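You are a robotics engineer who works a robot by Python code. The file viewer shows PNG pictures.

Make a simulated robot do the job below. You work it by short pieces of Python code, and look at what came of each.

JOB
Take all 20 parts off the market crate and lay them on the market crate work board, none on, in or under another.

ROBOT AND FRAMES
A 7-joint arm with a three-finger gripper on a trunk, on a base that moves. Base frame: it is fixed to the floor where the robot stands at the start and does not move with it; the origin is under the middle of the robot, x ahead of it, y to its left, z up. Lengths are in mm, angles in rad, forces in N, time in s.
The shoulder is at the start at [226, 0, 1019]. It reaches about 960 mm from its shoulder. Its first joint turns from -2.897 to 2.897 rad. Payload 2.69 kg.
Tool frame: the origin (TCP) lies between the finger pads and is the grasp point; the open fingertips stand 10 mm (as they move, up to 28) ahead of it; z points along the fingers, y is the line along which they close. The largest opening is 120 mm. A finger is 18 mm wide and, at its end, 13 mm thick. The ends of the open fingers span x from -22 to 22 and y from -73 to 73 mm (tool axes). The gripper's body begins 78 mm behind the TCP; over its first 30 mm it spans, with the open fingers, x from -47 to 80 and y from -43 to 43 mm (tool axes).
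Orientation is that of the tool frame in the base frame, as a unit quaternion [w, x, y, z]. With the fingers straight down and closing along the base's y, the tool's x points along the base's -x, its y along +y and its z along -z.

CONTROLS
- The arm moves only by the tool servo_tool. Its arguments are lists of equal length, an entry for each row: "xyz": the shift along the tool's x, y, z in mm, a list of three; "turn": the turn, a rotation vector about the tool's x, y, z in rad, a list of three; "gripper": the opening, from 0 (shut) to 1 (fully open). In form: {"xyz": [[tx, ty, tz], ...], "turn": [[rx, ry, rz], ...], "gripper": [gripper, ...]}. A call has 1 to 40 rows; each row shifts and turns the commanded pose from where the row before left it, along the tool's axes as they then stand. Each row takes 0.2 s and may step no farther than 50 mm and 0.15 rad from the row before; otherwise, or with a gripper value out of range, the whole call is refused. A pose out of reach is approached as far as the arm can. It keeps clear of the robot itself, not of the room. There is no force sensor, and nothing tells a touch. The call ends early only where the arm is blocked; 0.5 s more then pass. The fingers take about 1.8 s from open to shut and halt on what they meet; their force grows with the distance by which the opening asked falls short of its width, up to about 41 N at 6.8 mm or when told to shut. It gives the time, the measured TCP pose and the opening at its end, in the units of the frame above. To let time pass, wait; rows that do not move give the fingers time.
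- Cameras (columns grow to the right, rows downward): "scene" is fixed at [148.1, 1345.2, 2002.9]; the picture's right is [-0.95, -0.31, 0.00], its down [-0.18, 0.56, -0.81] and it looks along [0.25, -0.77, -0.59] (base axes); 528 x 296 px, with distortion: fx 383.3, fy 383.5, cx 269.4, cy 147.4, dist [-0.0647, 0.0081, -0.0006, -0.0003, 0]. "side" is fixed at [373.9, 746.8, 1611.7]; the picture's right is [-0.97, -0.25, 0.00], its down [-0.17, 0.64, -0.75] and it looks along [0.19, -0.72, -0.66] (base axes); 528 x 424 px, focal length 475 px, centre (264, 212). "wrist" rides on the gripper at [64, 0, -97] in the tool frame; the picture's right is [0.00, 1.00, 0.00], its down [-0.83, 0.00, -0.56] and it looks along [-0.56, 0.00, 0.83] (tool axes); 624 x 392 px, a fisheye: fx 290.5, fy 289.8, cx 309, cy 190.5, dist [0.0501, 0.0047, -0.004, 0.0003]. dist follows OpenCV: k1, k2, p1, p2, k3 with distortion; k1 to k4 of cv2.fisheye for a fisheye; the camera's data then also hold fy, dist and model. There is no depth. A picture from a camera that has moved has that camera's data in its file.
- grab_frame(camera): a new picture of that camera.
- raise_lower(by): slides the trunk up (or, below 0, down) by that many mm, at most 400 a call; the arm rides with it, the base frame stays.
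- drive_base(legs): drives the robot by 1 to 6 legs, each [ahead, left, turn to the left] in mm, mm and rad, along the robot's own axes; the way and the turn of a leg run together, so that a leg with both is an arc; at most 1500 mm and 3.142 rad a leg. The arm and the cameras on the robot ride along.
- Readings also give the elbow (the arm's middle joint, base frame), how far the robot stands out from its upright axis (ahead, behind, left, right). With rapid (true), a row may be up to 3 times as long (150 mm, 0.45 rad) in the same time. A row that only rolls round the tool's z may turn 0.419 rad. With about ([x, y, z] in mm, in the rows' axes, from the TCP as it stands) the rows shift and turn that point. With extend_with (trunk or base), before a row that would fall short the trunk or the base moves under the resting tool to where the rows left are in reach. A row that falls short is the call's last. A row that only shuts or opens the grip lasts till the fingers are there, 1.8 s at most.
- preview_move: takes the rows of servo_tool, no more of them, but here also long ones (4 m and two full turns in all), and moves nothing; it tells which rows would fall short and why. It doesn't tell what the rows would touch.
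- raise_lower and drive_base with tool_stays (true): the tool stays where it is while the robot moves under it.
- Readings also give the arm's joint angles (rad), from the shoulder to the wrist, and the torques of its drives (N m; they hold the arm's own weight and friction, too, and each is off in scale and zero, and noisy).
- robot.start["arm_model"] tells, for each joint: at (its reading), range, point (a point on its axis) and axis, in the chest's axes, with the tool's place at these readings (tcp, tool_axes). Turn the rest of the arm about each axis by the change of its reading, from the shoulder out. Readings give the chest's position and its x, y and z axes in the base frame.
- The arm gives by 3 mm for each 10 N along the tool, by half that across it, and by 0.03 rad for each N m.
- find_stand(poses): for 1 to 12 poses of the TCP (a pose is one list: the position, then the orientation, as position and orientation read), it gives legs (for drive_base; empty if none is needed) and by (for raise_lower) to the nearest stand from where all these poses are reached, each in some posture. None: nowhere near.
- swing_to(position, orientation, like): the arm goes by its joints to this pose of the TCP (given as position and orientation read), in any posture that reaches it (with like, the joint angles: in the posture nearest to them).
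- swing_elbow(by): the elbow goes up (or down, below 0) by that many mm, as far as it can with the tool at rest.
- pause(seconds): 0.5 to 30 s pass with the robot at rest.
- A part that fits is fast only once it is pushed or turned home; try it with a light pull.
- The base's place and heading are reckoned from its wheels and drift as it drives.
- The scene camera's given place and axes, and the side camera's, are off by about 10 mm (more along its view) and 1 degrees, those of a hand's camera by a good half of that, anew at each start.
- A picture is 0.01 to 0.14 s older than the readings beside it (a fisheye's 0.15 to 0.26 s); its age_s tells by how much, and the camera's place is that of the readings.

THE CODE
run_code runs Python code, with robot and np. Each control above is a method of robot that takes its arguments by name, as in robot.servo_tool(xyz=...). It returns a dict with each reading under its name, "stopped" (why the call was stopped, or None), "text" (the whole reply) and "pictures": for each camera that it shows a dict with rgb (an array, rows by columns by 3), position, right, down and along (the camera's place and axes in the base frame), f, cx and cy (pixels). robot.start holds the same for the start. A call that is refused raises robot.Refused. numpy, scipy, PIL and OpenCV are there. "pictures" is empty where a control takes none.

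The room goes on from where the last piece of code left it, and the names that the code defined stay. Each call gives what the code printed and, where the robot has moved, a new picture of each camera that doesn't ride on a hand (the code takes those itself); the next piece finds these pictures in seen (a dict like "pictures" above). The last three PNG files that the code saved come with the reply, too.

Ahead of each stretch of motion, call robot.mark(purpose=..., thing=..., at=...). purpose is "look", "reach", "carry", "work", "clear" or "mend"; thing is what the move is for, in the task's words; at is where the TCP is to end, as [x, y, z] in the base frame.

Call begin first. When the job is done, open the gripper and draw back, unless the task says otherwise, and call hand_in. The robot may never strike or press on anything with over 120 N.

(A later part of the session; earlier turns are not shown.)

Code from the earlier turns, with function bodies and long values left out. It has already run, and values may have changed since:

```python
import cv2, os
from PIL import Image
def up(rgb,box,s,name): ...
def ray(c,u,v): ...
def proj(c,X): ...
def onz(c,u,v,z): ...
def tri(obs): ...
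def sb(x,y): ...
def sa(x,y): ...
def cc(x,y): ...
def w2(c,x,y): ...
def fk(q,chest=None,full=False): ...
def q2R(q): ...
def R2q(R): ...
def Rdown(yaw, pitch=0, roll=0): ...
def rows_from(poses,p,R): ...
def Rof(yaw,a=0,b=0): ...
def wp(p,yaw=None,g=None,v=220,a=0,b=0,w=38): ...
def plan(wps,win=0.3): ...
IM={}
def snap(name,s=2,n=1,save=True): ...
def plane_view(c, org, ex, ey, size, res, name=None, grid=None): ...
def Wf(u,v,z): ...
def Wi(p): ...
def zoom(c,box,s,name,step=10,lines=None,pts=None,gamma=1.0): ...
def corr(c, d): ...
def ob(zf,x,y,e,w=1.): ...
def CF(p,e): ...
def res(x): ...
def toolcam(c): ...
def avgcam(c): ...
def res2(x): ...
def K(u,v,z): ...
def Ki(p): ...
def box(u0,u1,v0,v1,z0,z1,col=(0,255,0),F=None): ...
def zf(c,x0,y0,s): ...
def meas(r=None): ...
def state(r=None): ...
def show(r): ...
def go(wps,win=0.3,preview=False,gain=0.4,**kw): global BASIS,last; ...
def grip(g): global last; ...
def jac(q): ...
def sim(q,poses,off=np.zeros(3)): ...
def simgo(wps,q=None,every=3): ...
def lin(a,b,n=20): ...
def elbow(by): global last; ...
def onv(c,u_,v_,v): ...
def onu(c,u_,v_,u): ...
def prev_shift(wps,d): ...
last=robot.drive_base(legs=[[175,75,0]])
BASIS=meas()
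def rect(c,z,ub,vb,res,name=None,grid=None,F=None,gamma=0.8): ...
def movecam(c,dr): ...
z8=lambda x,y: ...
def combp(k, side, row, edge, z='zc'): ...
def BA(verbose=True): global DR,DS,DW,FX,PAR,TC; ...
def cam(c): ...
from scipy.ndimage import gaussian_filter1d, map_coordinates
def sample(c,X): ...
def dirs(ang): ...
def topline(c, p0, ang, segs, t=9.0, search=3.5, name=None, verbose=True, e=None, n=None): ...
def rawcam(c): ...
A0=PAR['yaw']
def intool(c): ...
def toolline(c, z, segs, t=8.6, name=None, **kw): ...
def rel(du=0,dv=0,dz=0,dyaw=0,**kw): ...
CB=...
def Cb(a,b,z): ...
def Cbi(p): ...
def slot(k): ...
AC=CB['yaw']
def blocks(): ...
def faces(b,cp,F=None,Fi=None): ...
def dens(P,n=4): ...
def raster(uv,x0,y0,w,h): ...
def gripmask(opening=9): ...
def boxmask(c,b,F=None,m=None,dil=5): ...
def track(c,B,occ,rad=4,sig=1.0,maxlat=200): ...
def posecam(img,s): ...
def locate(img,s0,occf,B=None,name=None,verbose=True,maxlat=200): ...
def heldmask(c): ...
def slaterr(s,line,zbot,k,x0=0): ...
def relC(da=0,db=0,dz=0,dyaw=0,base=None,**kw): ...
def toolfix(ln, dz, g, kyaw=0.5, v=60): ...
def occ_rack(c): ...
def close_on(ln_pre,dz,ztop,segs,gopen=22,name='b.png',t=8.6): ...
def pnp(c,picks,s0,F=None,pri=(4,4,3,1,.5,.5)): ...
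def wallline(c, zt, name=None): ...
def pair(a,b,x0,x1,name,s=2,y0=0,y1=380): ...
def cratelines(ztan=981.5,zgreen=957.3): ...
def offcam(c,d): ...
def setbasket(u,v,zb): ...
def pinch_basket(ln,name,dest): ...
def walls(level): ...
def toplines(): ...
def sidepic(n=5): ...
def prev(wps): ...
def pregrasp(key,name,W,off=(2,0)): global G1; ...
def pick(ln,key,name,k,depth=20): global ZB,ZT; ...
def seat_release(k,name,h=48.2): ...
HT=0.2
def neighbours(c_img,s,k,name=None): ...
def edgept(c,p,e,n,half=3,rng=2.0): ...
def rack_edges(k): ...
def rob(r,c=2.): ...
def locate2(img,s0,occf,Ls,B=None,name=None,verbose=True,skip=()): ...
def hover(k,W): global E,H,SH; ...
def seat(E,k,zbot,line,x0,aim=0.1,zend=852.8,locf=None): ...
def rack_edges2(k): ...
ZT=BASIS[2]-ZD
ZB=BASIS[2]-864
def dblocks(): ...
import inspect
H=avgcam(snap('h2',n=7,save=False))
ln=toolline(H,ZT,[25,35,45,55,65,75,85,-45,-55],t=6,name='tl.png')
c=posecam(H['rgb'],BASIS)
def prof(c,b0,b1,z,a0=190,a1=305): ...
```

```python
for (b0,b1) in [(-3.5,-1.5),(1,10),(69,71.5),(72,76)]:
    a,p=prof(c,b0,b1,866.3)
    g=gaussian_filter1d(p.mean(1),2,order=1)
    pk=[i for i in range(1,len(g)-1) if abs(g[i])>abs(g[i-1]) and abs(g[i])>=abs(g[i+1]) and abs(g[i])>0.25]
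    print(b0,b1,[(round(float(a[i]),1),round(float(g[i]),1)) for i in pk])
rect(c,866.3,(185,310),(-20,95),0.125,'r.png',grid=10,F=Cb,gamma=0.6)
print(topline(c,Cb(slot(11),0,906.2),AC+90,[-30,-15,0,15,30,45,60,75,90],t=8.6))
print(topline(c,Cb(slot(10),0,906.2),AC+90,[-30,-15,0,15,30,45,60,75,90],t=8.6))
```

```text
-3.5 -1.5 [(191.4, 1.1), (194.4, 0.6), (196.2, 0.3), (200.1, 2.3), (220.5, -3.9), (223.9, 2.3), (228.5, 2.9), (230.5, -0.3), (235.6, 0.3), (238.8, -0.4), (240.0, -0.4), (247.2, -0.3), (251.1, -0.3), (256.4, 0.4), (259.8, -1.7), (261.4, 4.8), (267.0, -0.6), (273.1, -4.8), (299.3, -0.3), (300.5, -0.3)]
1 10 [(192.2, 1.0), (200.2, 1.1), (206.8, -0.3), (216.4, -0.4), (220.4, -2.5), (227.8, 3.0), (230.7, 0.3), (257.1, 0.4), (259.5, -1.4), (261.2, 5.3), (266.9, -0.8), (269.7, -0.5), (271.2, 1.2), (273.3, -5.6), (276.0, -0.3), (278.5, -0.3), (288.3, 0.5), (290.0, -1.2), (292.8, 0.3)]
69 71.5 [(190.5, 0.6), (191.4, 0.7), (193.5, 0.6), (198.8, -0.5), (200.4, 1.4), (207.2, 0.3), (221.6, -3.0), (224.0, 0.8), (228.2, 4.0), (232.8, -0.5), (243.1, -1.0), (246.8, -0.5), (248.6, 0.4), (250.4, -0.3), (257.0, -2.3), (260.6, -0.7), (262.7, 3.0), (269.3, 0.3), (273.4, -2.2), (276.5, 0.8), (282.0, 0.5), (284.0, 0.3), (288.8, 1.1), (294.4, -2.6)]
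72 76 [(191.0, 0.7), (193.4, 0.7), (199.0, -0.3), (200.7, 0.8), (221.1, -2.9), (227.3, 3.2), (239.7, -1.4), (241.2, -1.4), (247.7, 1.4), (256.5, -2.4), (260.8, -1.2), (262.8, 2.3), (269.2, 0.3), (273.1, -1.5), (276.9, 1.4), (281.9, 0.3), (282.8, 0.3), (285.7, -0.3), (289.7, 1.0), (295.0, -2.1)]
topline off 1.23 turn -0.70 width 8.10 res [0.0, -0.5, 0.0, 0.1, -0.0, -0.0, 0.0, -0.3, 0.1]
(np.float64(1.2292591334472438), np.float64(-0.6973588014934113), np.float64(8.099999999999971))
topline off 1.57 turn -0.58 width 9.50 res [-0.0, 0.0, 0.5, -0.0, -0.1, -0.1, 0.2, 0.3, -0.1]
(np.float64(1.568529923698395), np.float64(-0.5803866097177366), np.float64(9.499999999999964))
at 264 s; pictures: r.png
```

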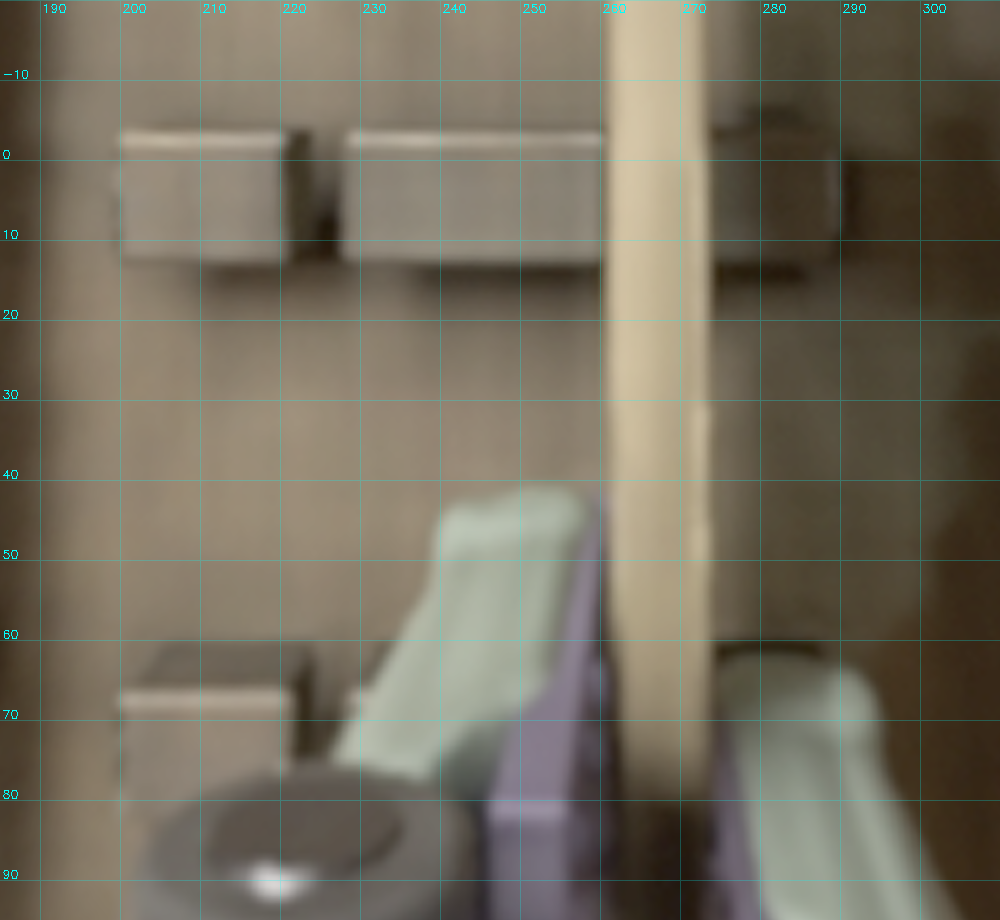

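```python
for k,v in IM.items():
    try:
        p=Cbi(v['position']); uv=proj(v,Cb(246,5,866))[0]
        print(k,np.round(p).tolist(),np.round(uv).tolist())
    except Exception as e: print(k,e)
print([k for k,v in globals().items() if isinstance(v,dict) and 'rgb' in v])
```

```text
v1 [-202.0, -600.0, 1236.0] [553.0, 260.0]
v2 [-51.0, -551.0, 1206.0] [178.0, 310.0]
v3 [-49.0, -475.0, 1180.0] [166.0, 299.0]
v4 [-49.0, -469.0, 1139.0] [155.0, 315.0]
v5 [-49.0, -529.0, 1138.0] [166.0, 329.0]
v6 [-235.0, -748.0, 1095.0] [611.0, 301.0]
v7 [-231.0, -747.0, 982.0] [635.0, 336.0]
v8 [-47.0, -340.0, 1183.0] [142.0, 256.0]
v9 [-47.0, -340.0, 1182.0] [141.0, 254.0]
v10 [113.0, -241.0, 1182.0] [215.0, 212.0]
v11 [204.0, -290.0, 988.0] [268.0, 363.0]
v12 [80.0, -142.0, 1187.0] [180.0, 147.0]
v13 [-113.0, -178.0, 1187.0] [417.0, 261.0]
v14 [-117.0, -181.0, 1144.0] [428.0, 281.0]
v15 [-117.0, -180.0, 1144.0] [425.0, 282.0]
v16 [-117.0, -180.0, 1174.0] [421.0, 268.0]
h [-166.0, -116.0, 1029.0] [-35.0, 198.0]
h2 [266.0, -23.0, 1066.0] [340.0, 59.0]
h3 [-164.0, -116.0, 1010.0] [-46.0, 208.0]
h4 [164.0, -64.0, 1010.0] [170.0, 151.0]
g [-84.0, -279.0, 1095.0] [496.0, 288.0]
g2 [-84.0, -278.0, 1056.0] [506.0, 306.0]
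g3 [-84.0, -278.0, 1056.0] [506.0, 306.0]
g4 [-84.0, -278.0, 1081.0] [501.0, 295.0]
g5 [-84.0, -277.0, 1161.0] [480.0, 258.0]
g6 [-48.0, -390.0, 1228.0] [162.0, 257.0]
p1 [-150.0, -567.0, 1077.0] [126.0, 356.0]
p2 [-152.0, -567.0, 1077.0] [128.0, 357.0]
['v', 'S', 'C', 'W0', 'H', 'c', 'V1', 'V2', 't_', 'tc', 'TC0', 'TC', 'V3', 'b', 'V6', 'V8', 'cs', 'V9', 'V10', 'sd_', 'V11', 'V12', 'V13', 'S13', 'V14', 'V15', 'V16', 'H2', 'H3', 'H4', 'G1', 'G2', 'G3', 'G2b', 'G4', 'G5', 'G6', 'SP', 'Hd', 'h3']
at 264 s; pictures: none, as the robot has not moved
```

```python
ims=[]
for nm,cc in (('h4',IM['h4']),('v12',IM['v12']),('v10',IM['v10'])):
    rect(cc,866.3,(185,310),(-20,100),0.2,'r_%s.png'%nm,grid=10,F=Cb,gamma=0.6)
    ims.append(np.array(Image.open('r_%s.png'%nm))[...,:3])
    for (b0,b1) in [(-3,0),(2,10),(72,82)]:
        a,p=prof(cc,b0,b1,866.3)
        g=gaussian_filter1d(p.mean(1),2,order=1)
        pk=[i for i in range(1,len(g)-1) if abs(g[i])>abs(g[i-1]) and abs(g[i])>=abs(g[i+1]) and abs(g[i])>0.25]
        print(nm,b0,b1,[(round(float(a[i]),1),round(float(g[i]),1)) for i in pk])
Image.fromarray(np.hstack(ims)).save('r.png')
zoom(IM['h4'],(100,120,260,280),6,'z1.png',gamma=0.6)
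```

```text
h4 -3 0 [(191.4, -1.3), (197.1, -1.2), (201.7, 3.5), (215.4, -0.3), (219.1, -0.3), (223.5, -2.5), (230.9, 2.3), (261.8, 0.3), (265.5, -2.6), (268.0, 0.3), (272.2, 2.2), (287.1, -0.3), (294.8, -0.6)]
h4 2 10 [(192.6, -1.6), (197.5, -1.1), (201.7, 2.5), (209.4, -0.3), (222.8, -1.6), (224.6, -0.6), (226.3, -0.4), (231.1, 2.0), (234.4, 0.3), (250.6, 0.3), (265.5, -2.4), (267.8, 0.3), (272.7, 2.1), (294.7, -0.4)]
h4 72 82 [(195.1, -0.7), (197.8, -0.3), (206.6, 1.1), (211.5, 0.4), (214.1, -0.3), (216.7, 0.5), (219.5, -0.4), (221.0, -0.4), (226.2, 0.8), (232.9, -0.6), (235.0, -0.6), (236.5, -0.3), (265.6, -1.6), (274.2, 1.6), (295.7, -0.8)]
v12 -3 0 [(190.4, -0.4), (194.8, -1.3), (201.3, 1.4), (222.2, -1.5), (229.2, 0.9), (262.7, -1.2), (268.8, 1.0), (291.8, 0.4)]
v12 2 10 [(190.5, -1.3), (195.7, -0.9), (201.6, 1.3), (222.0, -0.9), (230.4, 1.2), (262.8, -1.2), (269.7, 1.2), (290.1, -0.3)]
v12 72 82 [(191.1, -0.8), (194.3, 0.3), (200.1, 0.9), (205.8, -0.3), (213.8, -0.3), (223.7, -0.7), (237.6, -0.4), (290.9, -0.3)]
v10 -3 0 [(218.8, -0.4), (238.5, 0.4), (293.3, -0.9), (297.0, 0.3), (299.9, -0.5), (304.3, 0.7)]
v10 2 10 [(218.3, -0.4), (242.6, 0.3), (294.1, -1.1)]
v10 72 82 [(228.9, -0.3), (292.7, -0.5)]
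at 264 s; pictures: r_v10.png, r.png, z1.png
```

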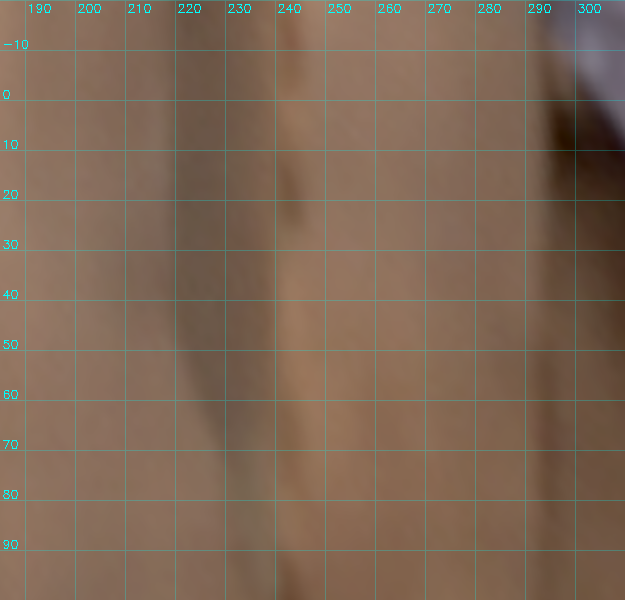

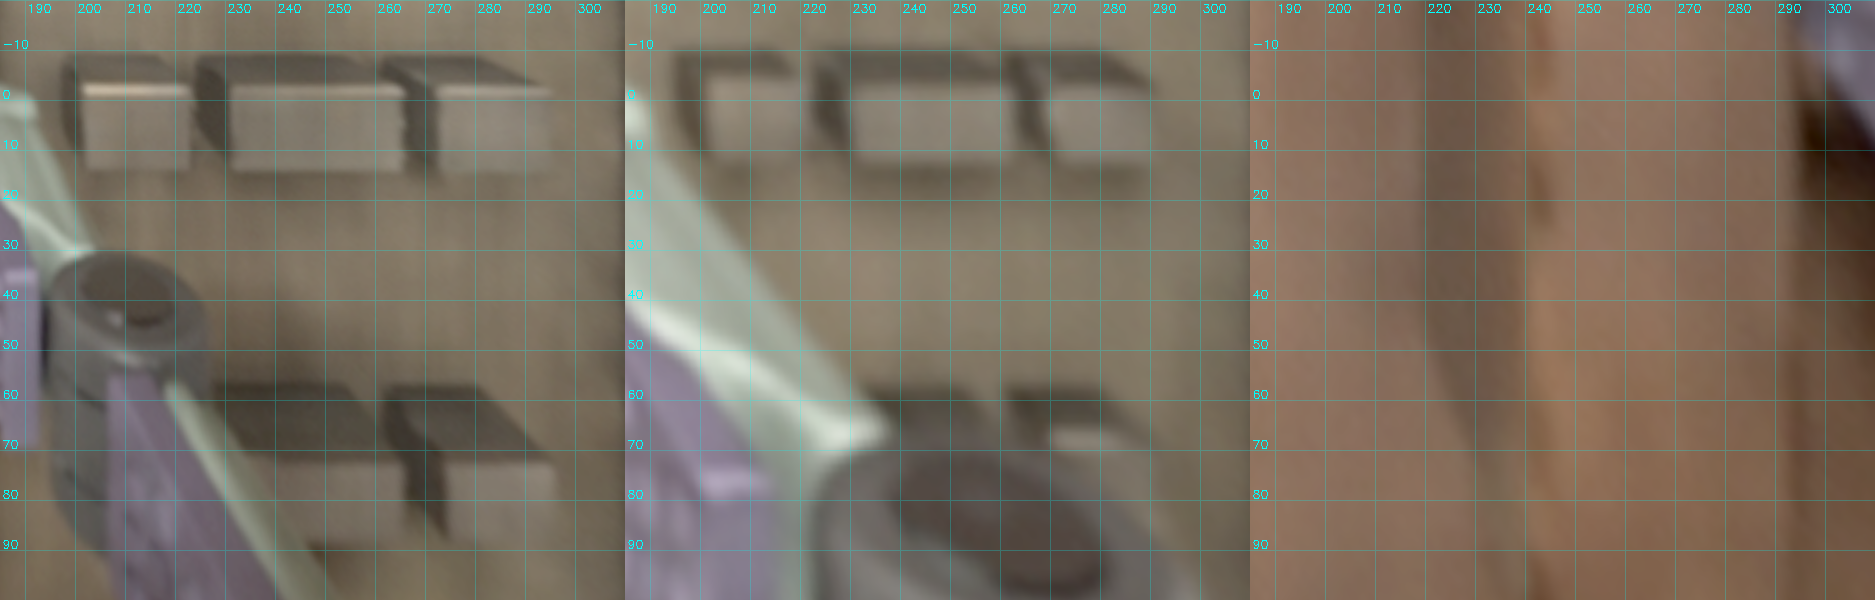

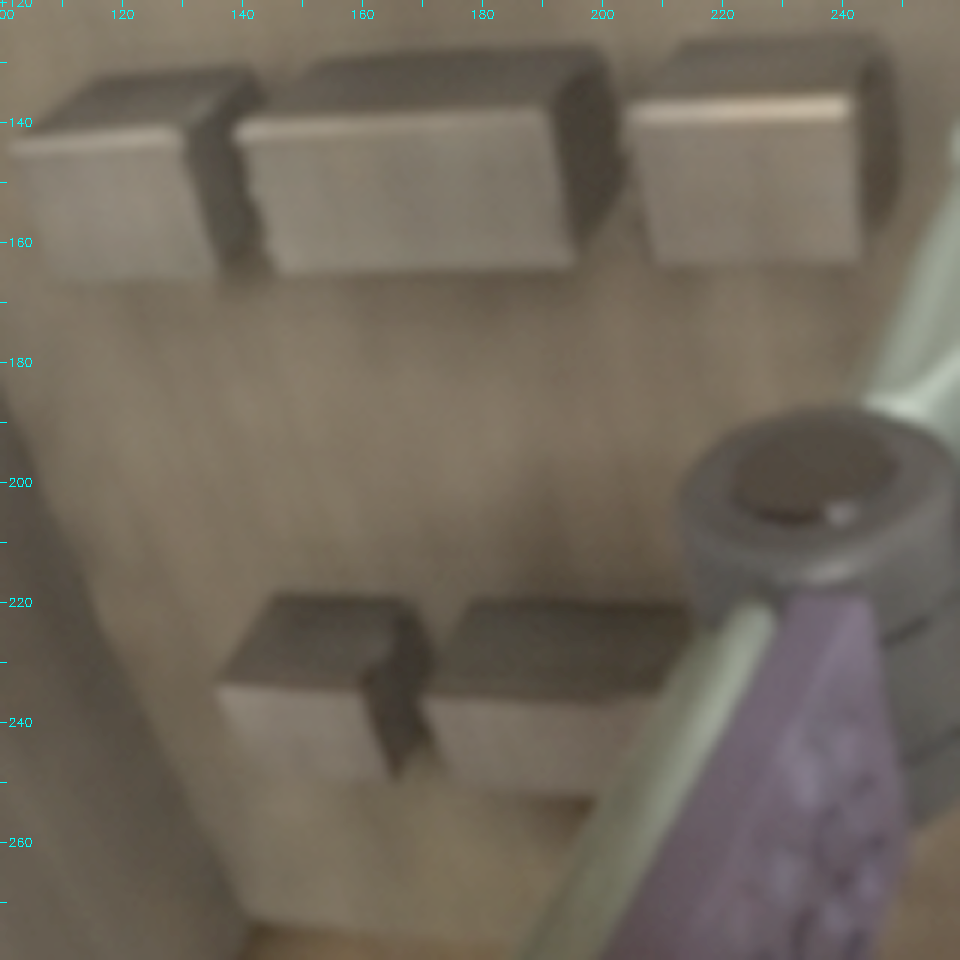

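```python
def divline(s,ln,z,bs=(5.3,77.4)):
    R=Rof(*s[3:6]); P=np.array([Cbi(s[:3]+R@np.array([x,ln[0]+x*np.tan(np.radians(ln[1])),z])) for x in (-50,50)])
    return [float(P[0,0]+(b-P[0,1])*(P[1,0]-P[0,0])/(P[1,1]-P[0,1])) for b in bs]
print('top',divline(BASIS,ln,ZT),'bottom',divline(BASIS,ln,ZB), BASIS)
E=np.array(divline(BASIS,ln,ZB))-[265.1,265.6]; print(E)
def edges_now(c,rows=[(-3.5,-1.5),(1,10),(69,71.5),(72,76)],thr=0.7):
    for (b0,b1) in rows:
        a,p=prof(c,b0,b1,866.3)
        g=gaussian_filter1d(p.mean(1),2,order=1)
        pk=[i for i in range(1,len(g)-1) if abs(g[i])>abs(g[i-1]) and abs(g[i])>=abs(g[i+1]) and abs(g[i])>thr]
        print(b0,b1,[(round(float(a[i]),1),round(float(g[i]),1)) for i in pk])
go([relC(da=-E.mean(),dz=-4.5,v=15)],win=0.2,gain=0)
H2=avgcam(snap('h3',n=7,save=False)); c=posecam(H2['rgb'],BASIS)
edges_now(c); print('top',divline(BASIS,ln,ZT),'bottom',divline(BASIS,ln,ZB))
rect(c,866.3,(185,310),(-20,95),0.125,'r.png',grid=10,F=Cb,gamma=0.6)
```

```text
top [266.23669539443415, 266.58132052946377] bottom [266.38563318363737, 266.7302583186671] [1056.4  222.2  969.6   81.2   -0.    -0.1    0. ]
[1.3 1.1]
t 265.3 K [315.3 321.4 964.3] ypr [81.24, -0.1, -0.24] open 5.9 elbow [700.1, 245.6, 1120.4] q [-0.61, 1.86, 1.57, 0.75, 1.38, 1.77, 1.57] tq [0.52, 35.87, -8.42, -3.71, -0.07, -0.62, -0.14] chestz 1019.4 
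   err [-0.06, -0.37, -0.77, -0.01, -0.06, -0.14]
-3.5 -1.5 [(191.5, 1.0), (199.7, 2.4), (220.2, -3.6), (223.6, 2.6), (228.4, 2.7), (260.3, 3.2), (271.9, -4.8)]
1 10 [(192.0, 0.9), (199.6, 1.0), (220.0, -2.5), (227.6, 2.8), (260.1, 3.8), (265.4, -0.8), (269.9, 1.3), (272.0, -6.2)]
69 71.5 [(200.2, 0.9), (221.3, -3.5), (223.9, 0.9), (227.4, 4.1), (241.5, -1.7), (247.6, 1.0), (255.5, -2.2), (259.7, -1.2), (261.6, 2.8), (272.0, -1.8), (275.6, 1.1), (287.5, 1.0), (292.7, -2.0)]
72 76 [(199.8, 0.8), (220.8, -1.5), (226.3, 1.3), (238.4, -2.0), (246.6, 2.0), (255.3, -2.3), (259.8, -0.9), (261.7, 1.6), (271.5, -0.7), (276.0, 1.6), (288.4, 1.1), (293.0, -2.2)]
top [265.02874964328174, 265.3733747783113] bottom [265.1776874324849, 265.5223125675147]
at 265 s; pictures: scene, side, r.png
```

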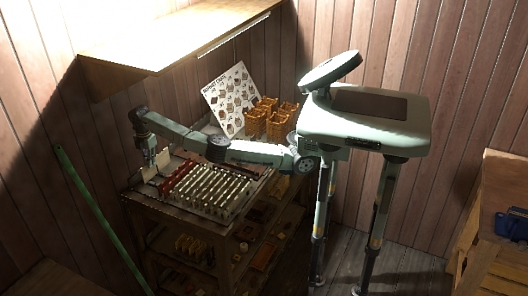

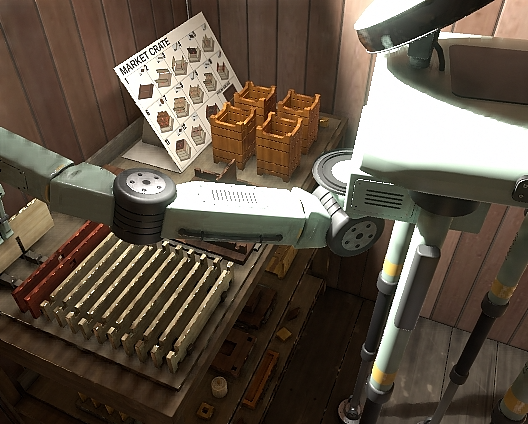

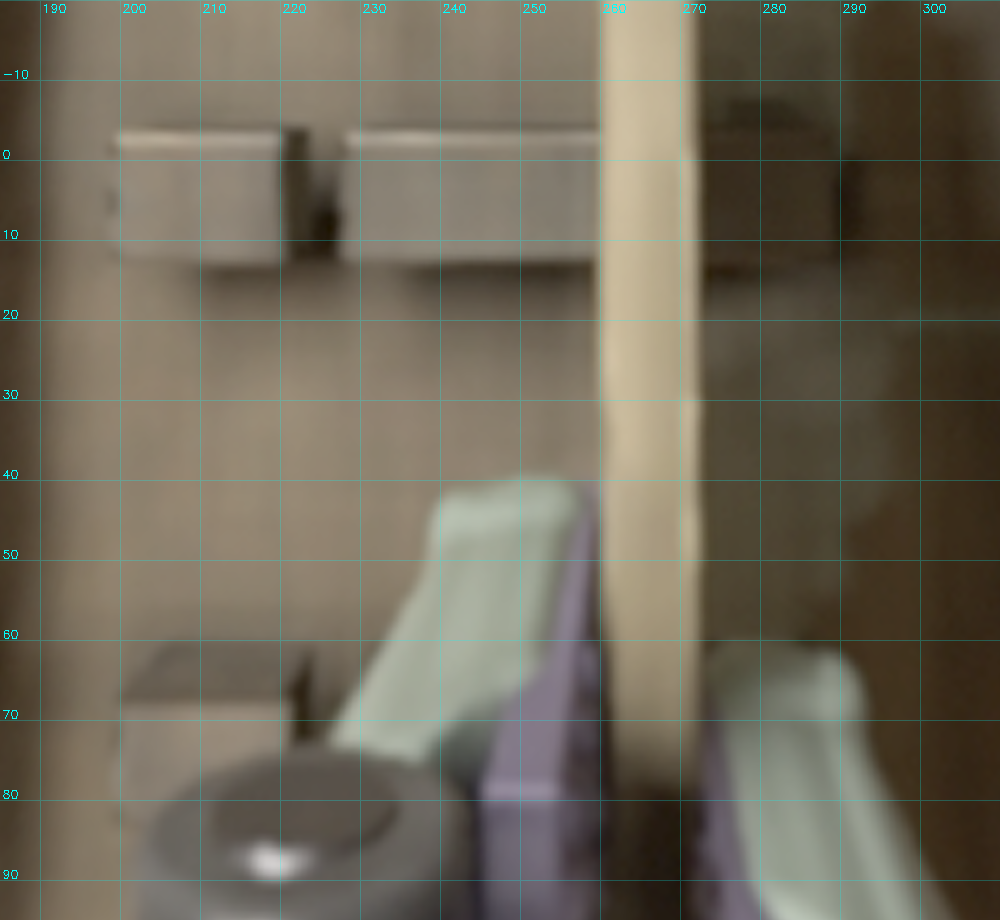

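```python
zb=BASIS[2]-ZB-0.4
go([relC(da=-0.35,dz=-1,v=12),relC(da=-0.35,dz=860.5-zb,v=20)],win=0.2,gain=0)
H3=avgcam(snap('h3',n=3,save=False)); c=posecam(H3['rgb'],BASIS)
edges_now(c); l3=toolline(H3,ZT,[25,35,45,55,-45,-55],t=6)
ez=meas()[2]-BASIS[2]; print('ez',ez)
if ez<1.2 and abs(l3[2]-5.9)<0.25:
    go([relC(dz=852.5-860.5,v=25)],win=0.2,gain=0)
    H3=avgcam(snap('h3',n=3,save=False)); c=posecam(H3['rgb'],BASIS)
    edges_now(c); l3=toolline(H3,ZT,[25,35,45,55,-45,-55],t=6)
Image.fromarray(cv2.resize(np.hstack([H['rgb'][:,200:420],H3['rgb'][:,200:420]]),None,fx=2.5,fy=2.5,interpolation=cv2.INTER_CUBIC)).save('seat.png')
SP=sidepic(); zoom(SP,(0,170,130,320),7,'z1.png',gamma=0.6)
```

```text
t 266.4 K [314.7 322.6 955.7] ypr [81.24, -0.09, -0.07] open 5.9 elbow [702.4, 246.5, 1117.0] q [-0.62, 1.84, 1.58, 0.77, 1.38, 1.76, 1.56] tq [0.56, 35.47, -9.27, -4.41, -0.21, -0.68, -0.04] chestz 1019.4 
   err [-0.31, 0.85, -0.62, -0.01, -0.05, 0.02]
-3.5 -1.5 [(191.4, 1.1), (220.0, -1.6), (223.6, 2.2), (226.9, 1.1), (228.6, -0.7), (259.9, 5.3), (271.3, -4.9)]
1 10 [(191.9, 1.0), (199.5, 0.9), (220.0, -3.2), (227.3, 3.5), (260.0, 3.6), (265.3, -0.8), (271.4, -6.1)]
69 71.5 [(199.1, 0.7), (217.6, -0.9), (219.6, -1.5), (227.6, 0.8), (232.4, 0.8), (239.1, -2.4), (247.0, 2.5), (255.3, -2.5), (259.6, -0.8), (261.6, 1.0), (275.1, 1.8), (287.1, 1.2), (291.3, -2.4)]
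72 76 [(198.7, 1.0), (241.6, -1.1), (245.9, 3.3), (254.7, -2.7), (272.4, 1.2), (275.9, 2.0), (284.5, -0.7), (288.1, 1.1), (292.4, -2.1)]
topline off -0.25 turn 0.26 width 5.95 res [-0.0, -0.0, 0.0, 0.0, 0.1, -0.0]
ez -0.6202549236132882
t 267.2 K [314.9 322.8 948.4] ypr [81.24, -0.09, -0.07] open 5.9 elbow [701.4, 251.1, 1112.8] q [-0.63, 1.83, 1.58, 0.79, 1.38, 1.75, 1.55] tq [0.28, 34.56, -8.76, -3.36, -0.12, -0.71, -0.15] chestz 1019.4 
   err [-0.15, 1.08, 0.08, -0.01, -0.05, 0.02]
-3.5 -1.5 [(191.8, 1.1), (220.9, -2.4), (224.0, 2.7), (260.1, 5.4), (264.8, -0.7), (271.0, -5.1)]
1 10 [(192.4, 1.0), (200.1, 1.3), (220.2, -3.2), (227.7, 3.6), (260.2, 3.8), (264.9, -0.8), (269.1, 0.7), (271.1, -6.5)]
69 71.5 [(199.6, 1.4), (212.4, -1.3), (236.6, 0.7), (242.7, -1.3), (244.1, -0.9), (246.6, 3.9), (255.2, -2.9), (269.5, 1.0), (272.4, 1.2), (275.4, 2.3), (283.4, -0.8), (287.4, 1.2), (291.7, -2.3)]
72 76 [(199.3, 1.5), (209.3, -0.9), (215.3, -0.9), (236.9, 1.0), (242.6, -1.1), (244.7, -1.0), (246.7, 2.2), (255.0, -1.6), (257.4, -0.9), (272.4, 2.0), (275.9, 2.5), (284.4, -0.8), (288.6, 1.1), (292.5, -2.2)]
topline off -0.27 turn 0.27 width 6.05 res [-0.0, 0.0, 0.0, 0.0, 0.0, -0.0]
at 267 s; pictures: scene, side, seat.png, z1.png
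```

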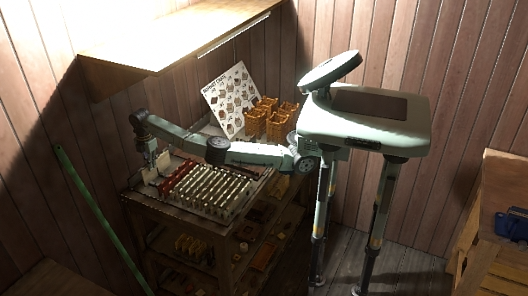

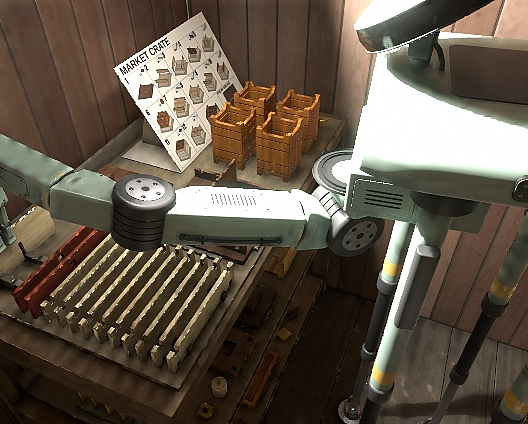

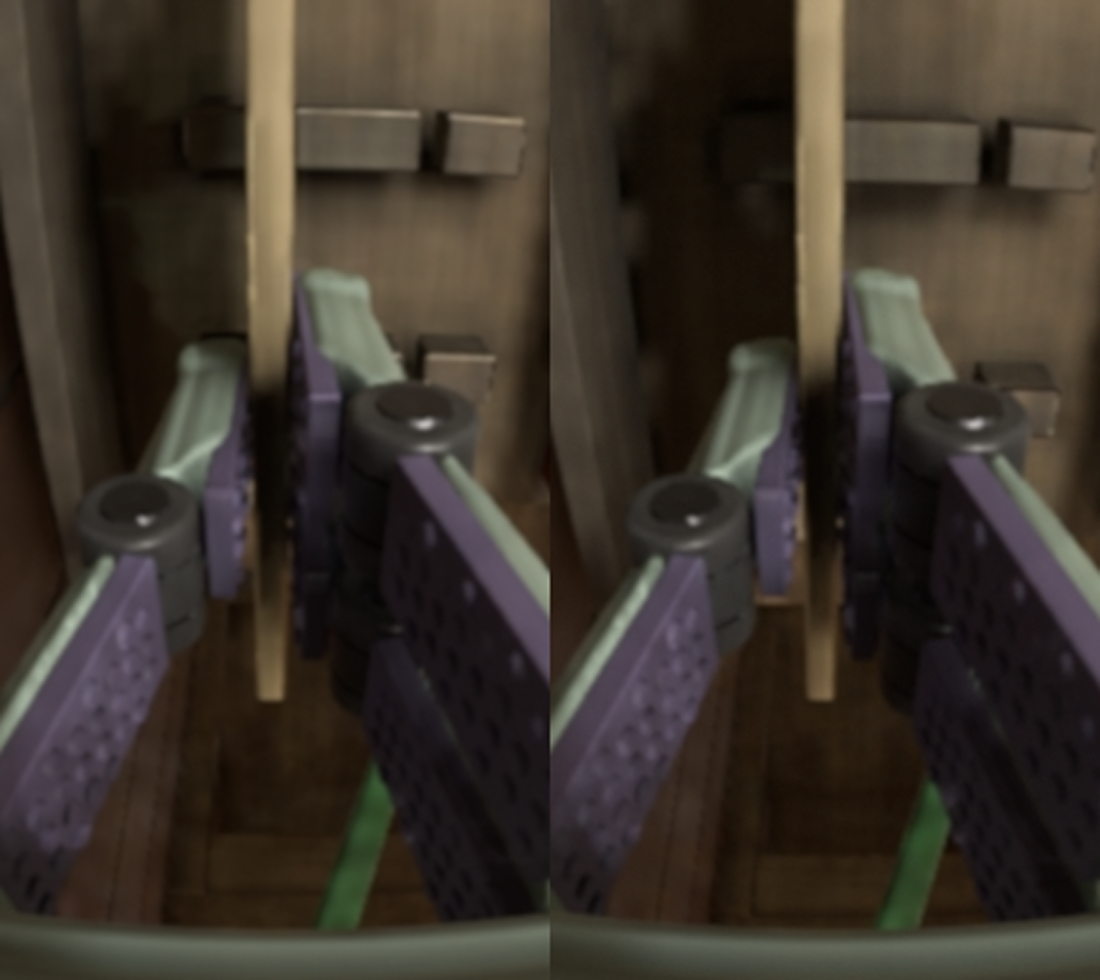

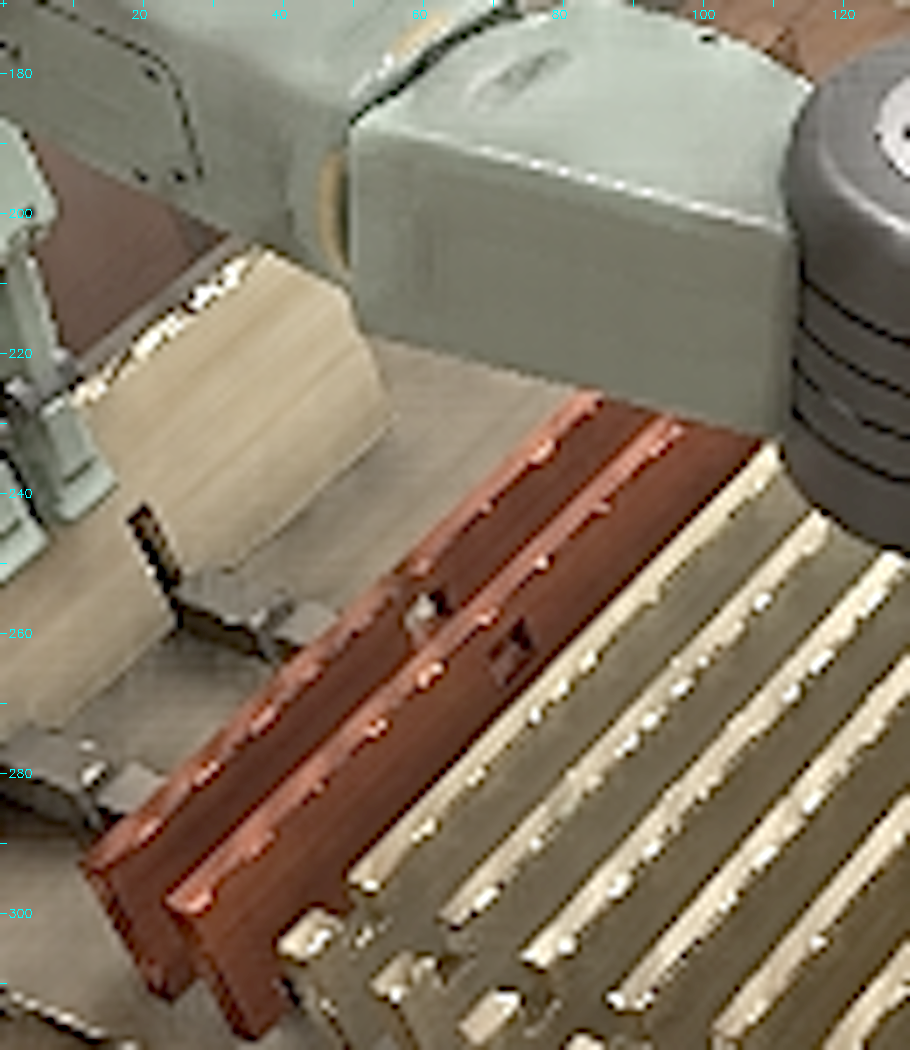

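```python
W=[relC(dz=12,g=14,v=70),relC(dz=45,g=14,v=130),wp(K(230,240,1012),A0+90,g=20,v=220),wp(K(40,40,1012),A0+90,g=28,v=220),wp(K(2,0,998),A0+90,g=28,v=110)]
prev(W)
```

```text
every row is in reach
at 267 s; pictures: scene, side
```

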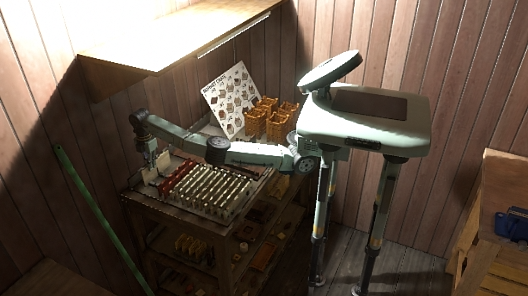

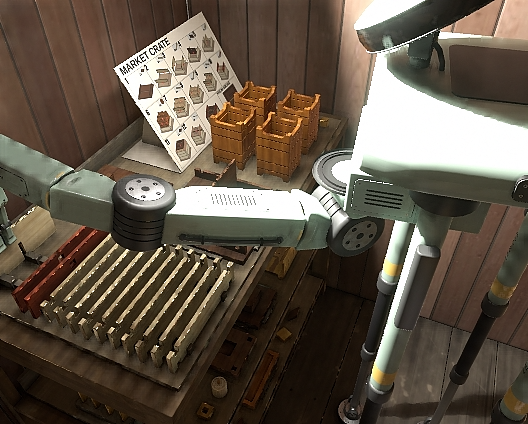

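```python
q1=simgo(W)
print(last['joint angles'])
```

```text
[315.  321.8 951.9] elbowK [ -38.3  290.1 1114.2] [-0.62, 1.84, 1.58, 0.78, 1.38, 1.75, 1.55] 0.0
[291.3 298.9 998.5] elbowK [ -58.5  300.8 1140.3] [-0.69, 1.91, 1.52, 0.92, 1.33, 1.81, 1.46] 0.0
[ 201.7  210.2 1012. ] elbowK [-123.4  344.7 1163. ] [-0.92, 1.96, 1.39, 1.49, 1.19, 1.77, 1.09] 0.0
[ 114.1  118.  1012. ] elbowK [-153.7  352.4 1182.5] [-1.01, 2.01, 1.26, 1.88, 1.06, 1.7, 0.77] 0.0
[  34.1   33.7 1009.4] elbowK [-157.   338.6 1207.1] [-1.0, 2.08, 1.15, 2.13, 0.93, 1.62, 0.48] 0.0
[  2.  -0. 998.] elbowK [-150.7  327.5 1217.3] [-0.97, 2.11, 1.13, 2.22, 0.89, 1.55, 0.36] 0.0
[-0.632, 1.834, 1.576, 0.789, 1.379, 1.749, 1.55]
at 267 s; pictures: none, as the robot has not moved
```

```python
robot.mark(purpose='clear',thing='upper divider',at=[float(x) for x in relC(dz=45)['p']])
grip(14)
robot.mark(purpose='reach',thing='lower divider',at=[float(x) for x in K(2,0,959.5)])
go(W,win=0.3)
G1=avgcam(snap('g',n=5))
zt=BASIS[2]-954.5
ln=toolline(G1,zt,[-80,-70,-60,-50,-40,-30,-20,20,30,40,50,60,70,80],t=6,name='tl.png'); print(ln)
```

```text
t 267.8 K [314.8 322.9 948.1] ypr [81.24, -0.1, -0.24] open 13.9 elbow [701.4, 251.1, 1112.8] q [-0.63, 1.83, 1.58, 0.79, 1.38, 1.75, 1.55] tq [0.65, 35.12, -9.08, -4.12, -0.2, -0.51, -0.04] chestz 1019.4 
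t 271.6 K [  1.8  -0.2 996.9] ypr [80.76, -0.16, 0.01] open 27.9 elbow [626.4, 309.1, 1174.1] q [-0.89, 1.97, 1.08, 2.22, 0.96, 1.68, 0.26] tq [0.24, 15.49, -9.73, -9.65, -0.29, -0.58, -0.06] chestz 1019.6 
   err [-0.23, -0.25, -1.1, 0.03, -0.16, 0.01]
topline off -0.24 turn 0.06 width 5.40 res [-1.1, -0.4, 1.2, -0.0, 0.5, 0.5, 0.5, -0.0, -0.0, -0.1, -0.0, 0.2]
(np.float64(-0.24450356118422484), np.float64(0.06291968943978346), np.float64(5.399999999999981))
at 272 s; pictures: scene, side, g.png, tl.png
```

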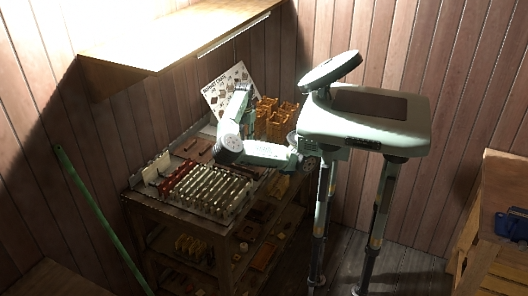

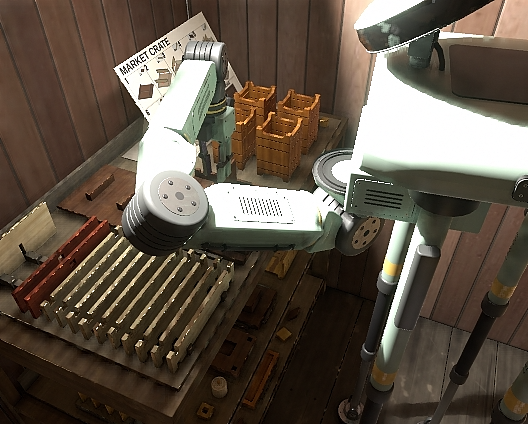

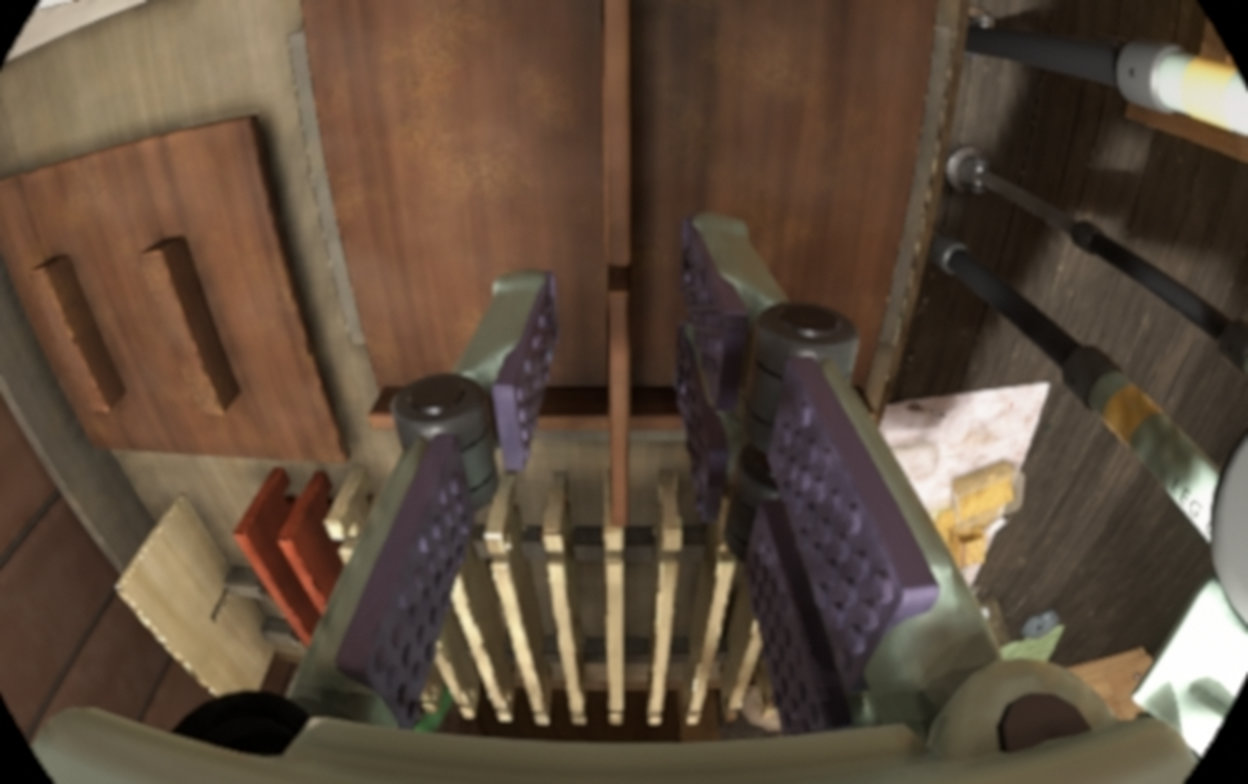

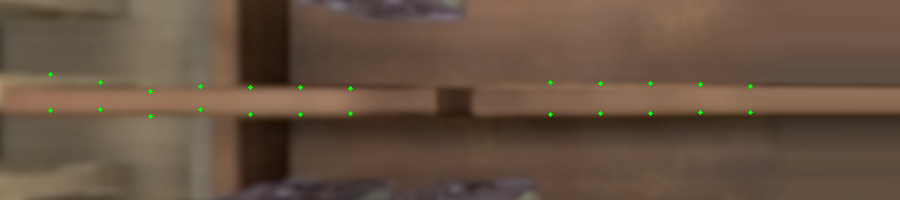

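```python
go([toolfix((0.0,0.0+HT),959.8-BASIS[2],18,v=70)],win=0.2)
G2=avgcam(snap('g2',n=3,save=False))
print(toolline(G2,BASIS[2]-954.5,[-80,-70,-60,-50,-40,20,30,40,50,60],t=6))
grip(0)
G3=avgcam(snap('g3',n=5))
ZT=BASIS[2]-954.5; ZB=ZT+90.5
ln=toolline(G3,ZT,[-85,-75,-65,-55,-45,25,35,45,55],t=6,name='tl.png'); print(ln,ZT,ZB)
```

```text
t 273.3 K [  2.7  -0.9 960.2] ypr [80.83, 0.15, -0.17] open 18.0 elbow [634.1, 312.2, 1160.9] q [-0.89, 1.93, 1.16, 2.29, 1.03, 1.62, 0.24] tq [0.17, 16.37, -10.29, -7.72, -0.16, -0.59, -0.06] chestz 1019.6 
   err [0.78, -0.81, 0.4, 0.09, 0.15, -0.17]
topline off -0.44 turn 0.02 width 5.50 res [-1.2, -0.9, -0.5, 0.1, 0.0, 0.2, 0.2, -0.2, -0.2, 0.0]
(np.float64(-0.4374830703404615), np.float64(0.018567523555924094), np.float64(5.4999999999999805))
t 274.2 K [  2.7  -0.9 960.1] ypr [80.83, 0.15, -0.17] open 6.0 elbow [634.1, 312.2, 1160.9] q [-0.89, 1.93, 1.16, 2.29, 1.03, 1.62, 0.24] tq [0.5, 16.64, -10.09, -8.49, -0.18, -0.56, -0.03] chestz 1019.6 
topline off 0.07 turn 0.23 width 5.00 res [-0.7, -0.8, -1.0, 0.2, 0.1, -0.4, -0.2, 0.1, 0.0]
(np.float64(0.06986330639360046), np.float64(0.22699022806354205), np.float64(4.999999999999982)) 5.460000000000036 95.96000000000004
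at 274 s; pictures: scene, side, g3.png, tl.png
```

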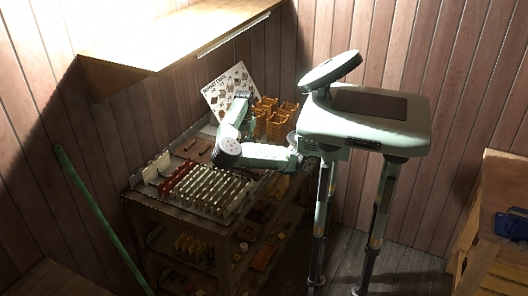

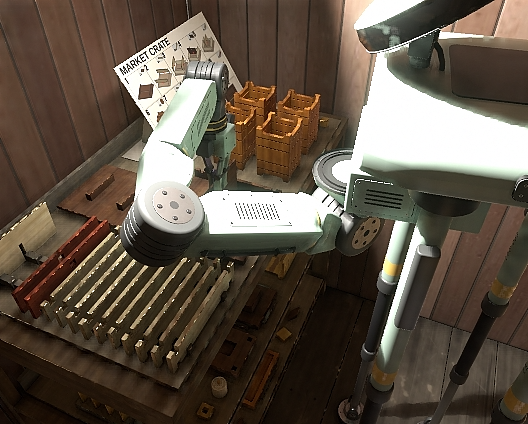

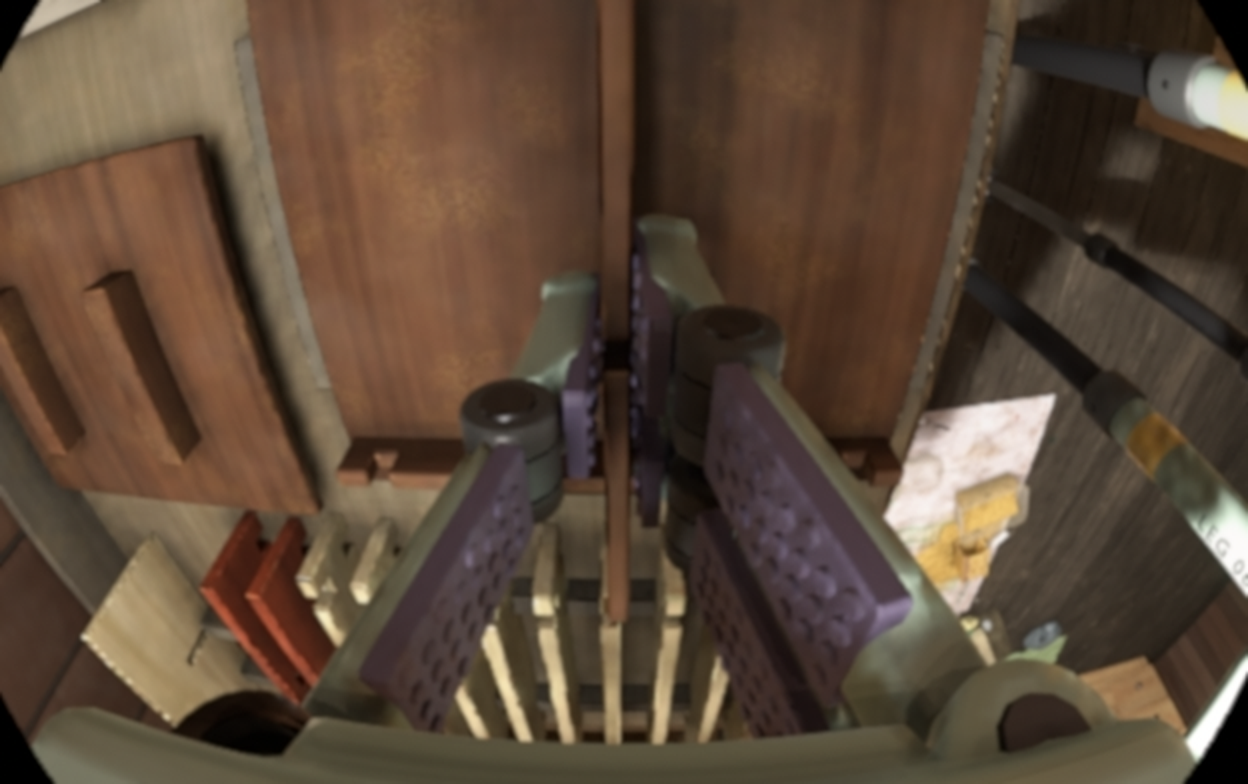

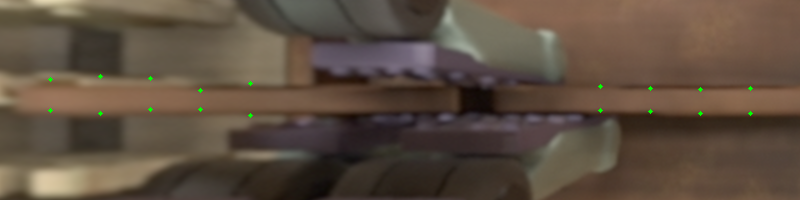

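```python
W=[rel(dz=32,v=60),rel(dz=66,du=4,dv=4,v=130),wp(Cb(175,0,1030),AC+90,v=220),wp(Cb(214,28,1022),v=150),wp(Cb(224.6,32,998),v=110),wp(Cb(224.6,32,874+ZB),v=60)]
for w in W: w['yaw']=AC+90 if w['yaw'] is None else w['yaw']
prev(W); q1=simgo(W,every=4)
robot.mark(purpose='carry',thing='lower divider',at=[float(x) for x in Cb(224.3,32,852.5+ZB)])
go(W,win=0.4)
H=avgcam(snap('h2',n=7)); c=posecam(H['rgb'],BASIS)
ln=toolline(H,ZT,[-85,-75,-65,-55,-45,25,35,45,55],t=6,name='tl.png')
edges_now(c,thr=0.5); print('top',divline(BASIS,ln,ZT),'bottom',divline(BASIS,ln,ZB))
rect(c,866.3,(185,310),(-20,95),0.125,'r.png',grid=10,F=Cb,gamma=0.6)
```

```text
every row is in reach
[  2.2  -0.4 964. ] elbowK [-115.2  339.9 1161.4] [-0.89, 1.94, 1.16, 2.28, 1.03, 1.62, 0.25] 0.0
[  14.    13.5 1023. ] elbowK [-124.9  337.7 1177.8] [-0.9, 1.98, 1.05, 2.15, 0.94, 1.74, 0.32] 0.0
[ 118.6  145.4 1028. ] elbowK [-140.5  365.9 1140.3] [-0.99, 1.87, 1.15, 1.82, 1.16, 1.88, 0.77] 0.0
[ 225.4  277.6 1028.9] elbowK [-104.6  345.7 1132.5] [-0.87, 1.86, 1.28, 1.26, 1.37, 1.93, 1.26] 0.0
[275.1 313.2 984.6] elbowK [ -70.2  324.9 1112.3] [-0.76, 1.81, 1.37, 1.02, 1.46, 1.86, 1.43] 0.0
[275.1 313.2 970. ] elbowK [ -72.1  329.3 1104.6] [-0.77, 1.79, 1.38, 1.04, 1.47, 1.84, 1.41] 0.0
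t 278.5 K [276.1 313.1 969.9] ypr [81.24, 0.24, -0.1] open 6.0 elbow [670.8, 293.1, 1115.5] q [-0.78, 1.82, 1.43, 1.05, 1.42, 1.81, 1.42] tq [0.07, 33.08, -11.7, -2.88, -0.09, -0.51, -0.09] chestz 1021.6 
   err [0.99, -0.04, -0.06, -0.01, 0.24, -0.1]
topline off 0.21 turn 0.06 width 5.50 res [0.1, -0.0, 0.4, -0.4, -0.3, 0.5, 0.1, -0.5, -0.0]
-3.5 -1.5 [(190.4, 0.6), (191.3, 0.6), (199.8, -1.2), (221.0, 1.0), (228.9, -0.5), (231.7, -2.8), (260.6, 1.0), (267.0, 0.7), (282.9, 0.7), (284.3, -1.4), (285.9, 3.7), (288.9, -0.5), (293.5, -5.2), (303.9, 0.5)]
1 10 [(191.0, 0.7), (199.2, -0.6), (219.5, -0.5), (221.4, 0.8), (231.6, -2.4), (261.6, 0.5), (264.6, 0.9), (267.2, 1.1), (285.7, 1.9), (293.6, -5.5)]
69 71.5 [(194.6, 0.6), (197.6, -0.6), (205.7, 1.8), (214.8, -2.4), (219.9, -1.1), (221.9, 0.6), (230.1, -0.7), (233.1, 2.0), (236.3, 2.2), (245.3, -0.6), (249.5, 1.0), (255.2, -2.8), (261.3, 0.7), (263.2, 0.6), (266.8, 0.9), (285.6, 2.3), (293.4, -4.1)]
72 76 [(193.9, 1.1), (200.5, -0.9), (205.1, 2.4), (214.8, -2.8), (219.9, -1.2), (231.4, 1.5), (233.8, 1.3), (237.1, 2.4), (246.6, -0.7), (250.7, 0.8), (257.1, -2.6), (261.0, 0.8), (267.1, 0.7), (285.7, 2.9), (293.7, -4.2)]
top [224.76370116661775, 224.83775226305562] bottom [224.82662303613182, 224.90067413256972]
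at 279 s; pictures: scene, side, h2.png, tl.png, r.png
```

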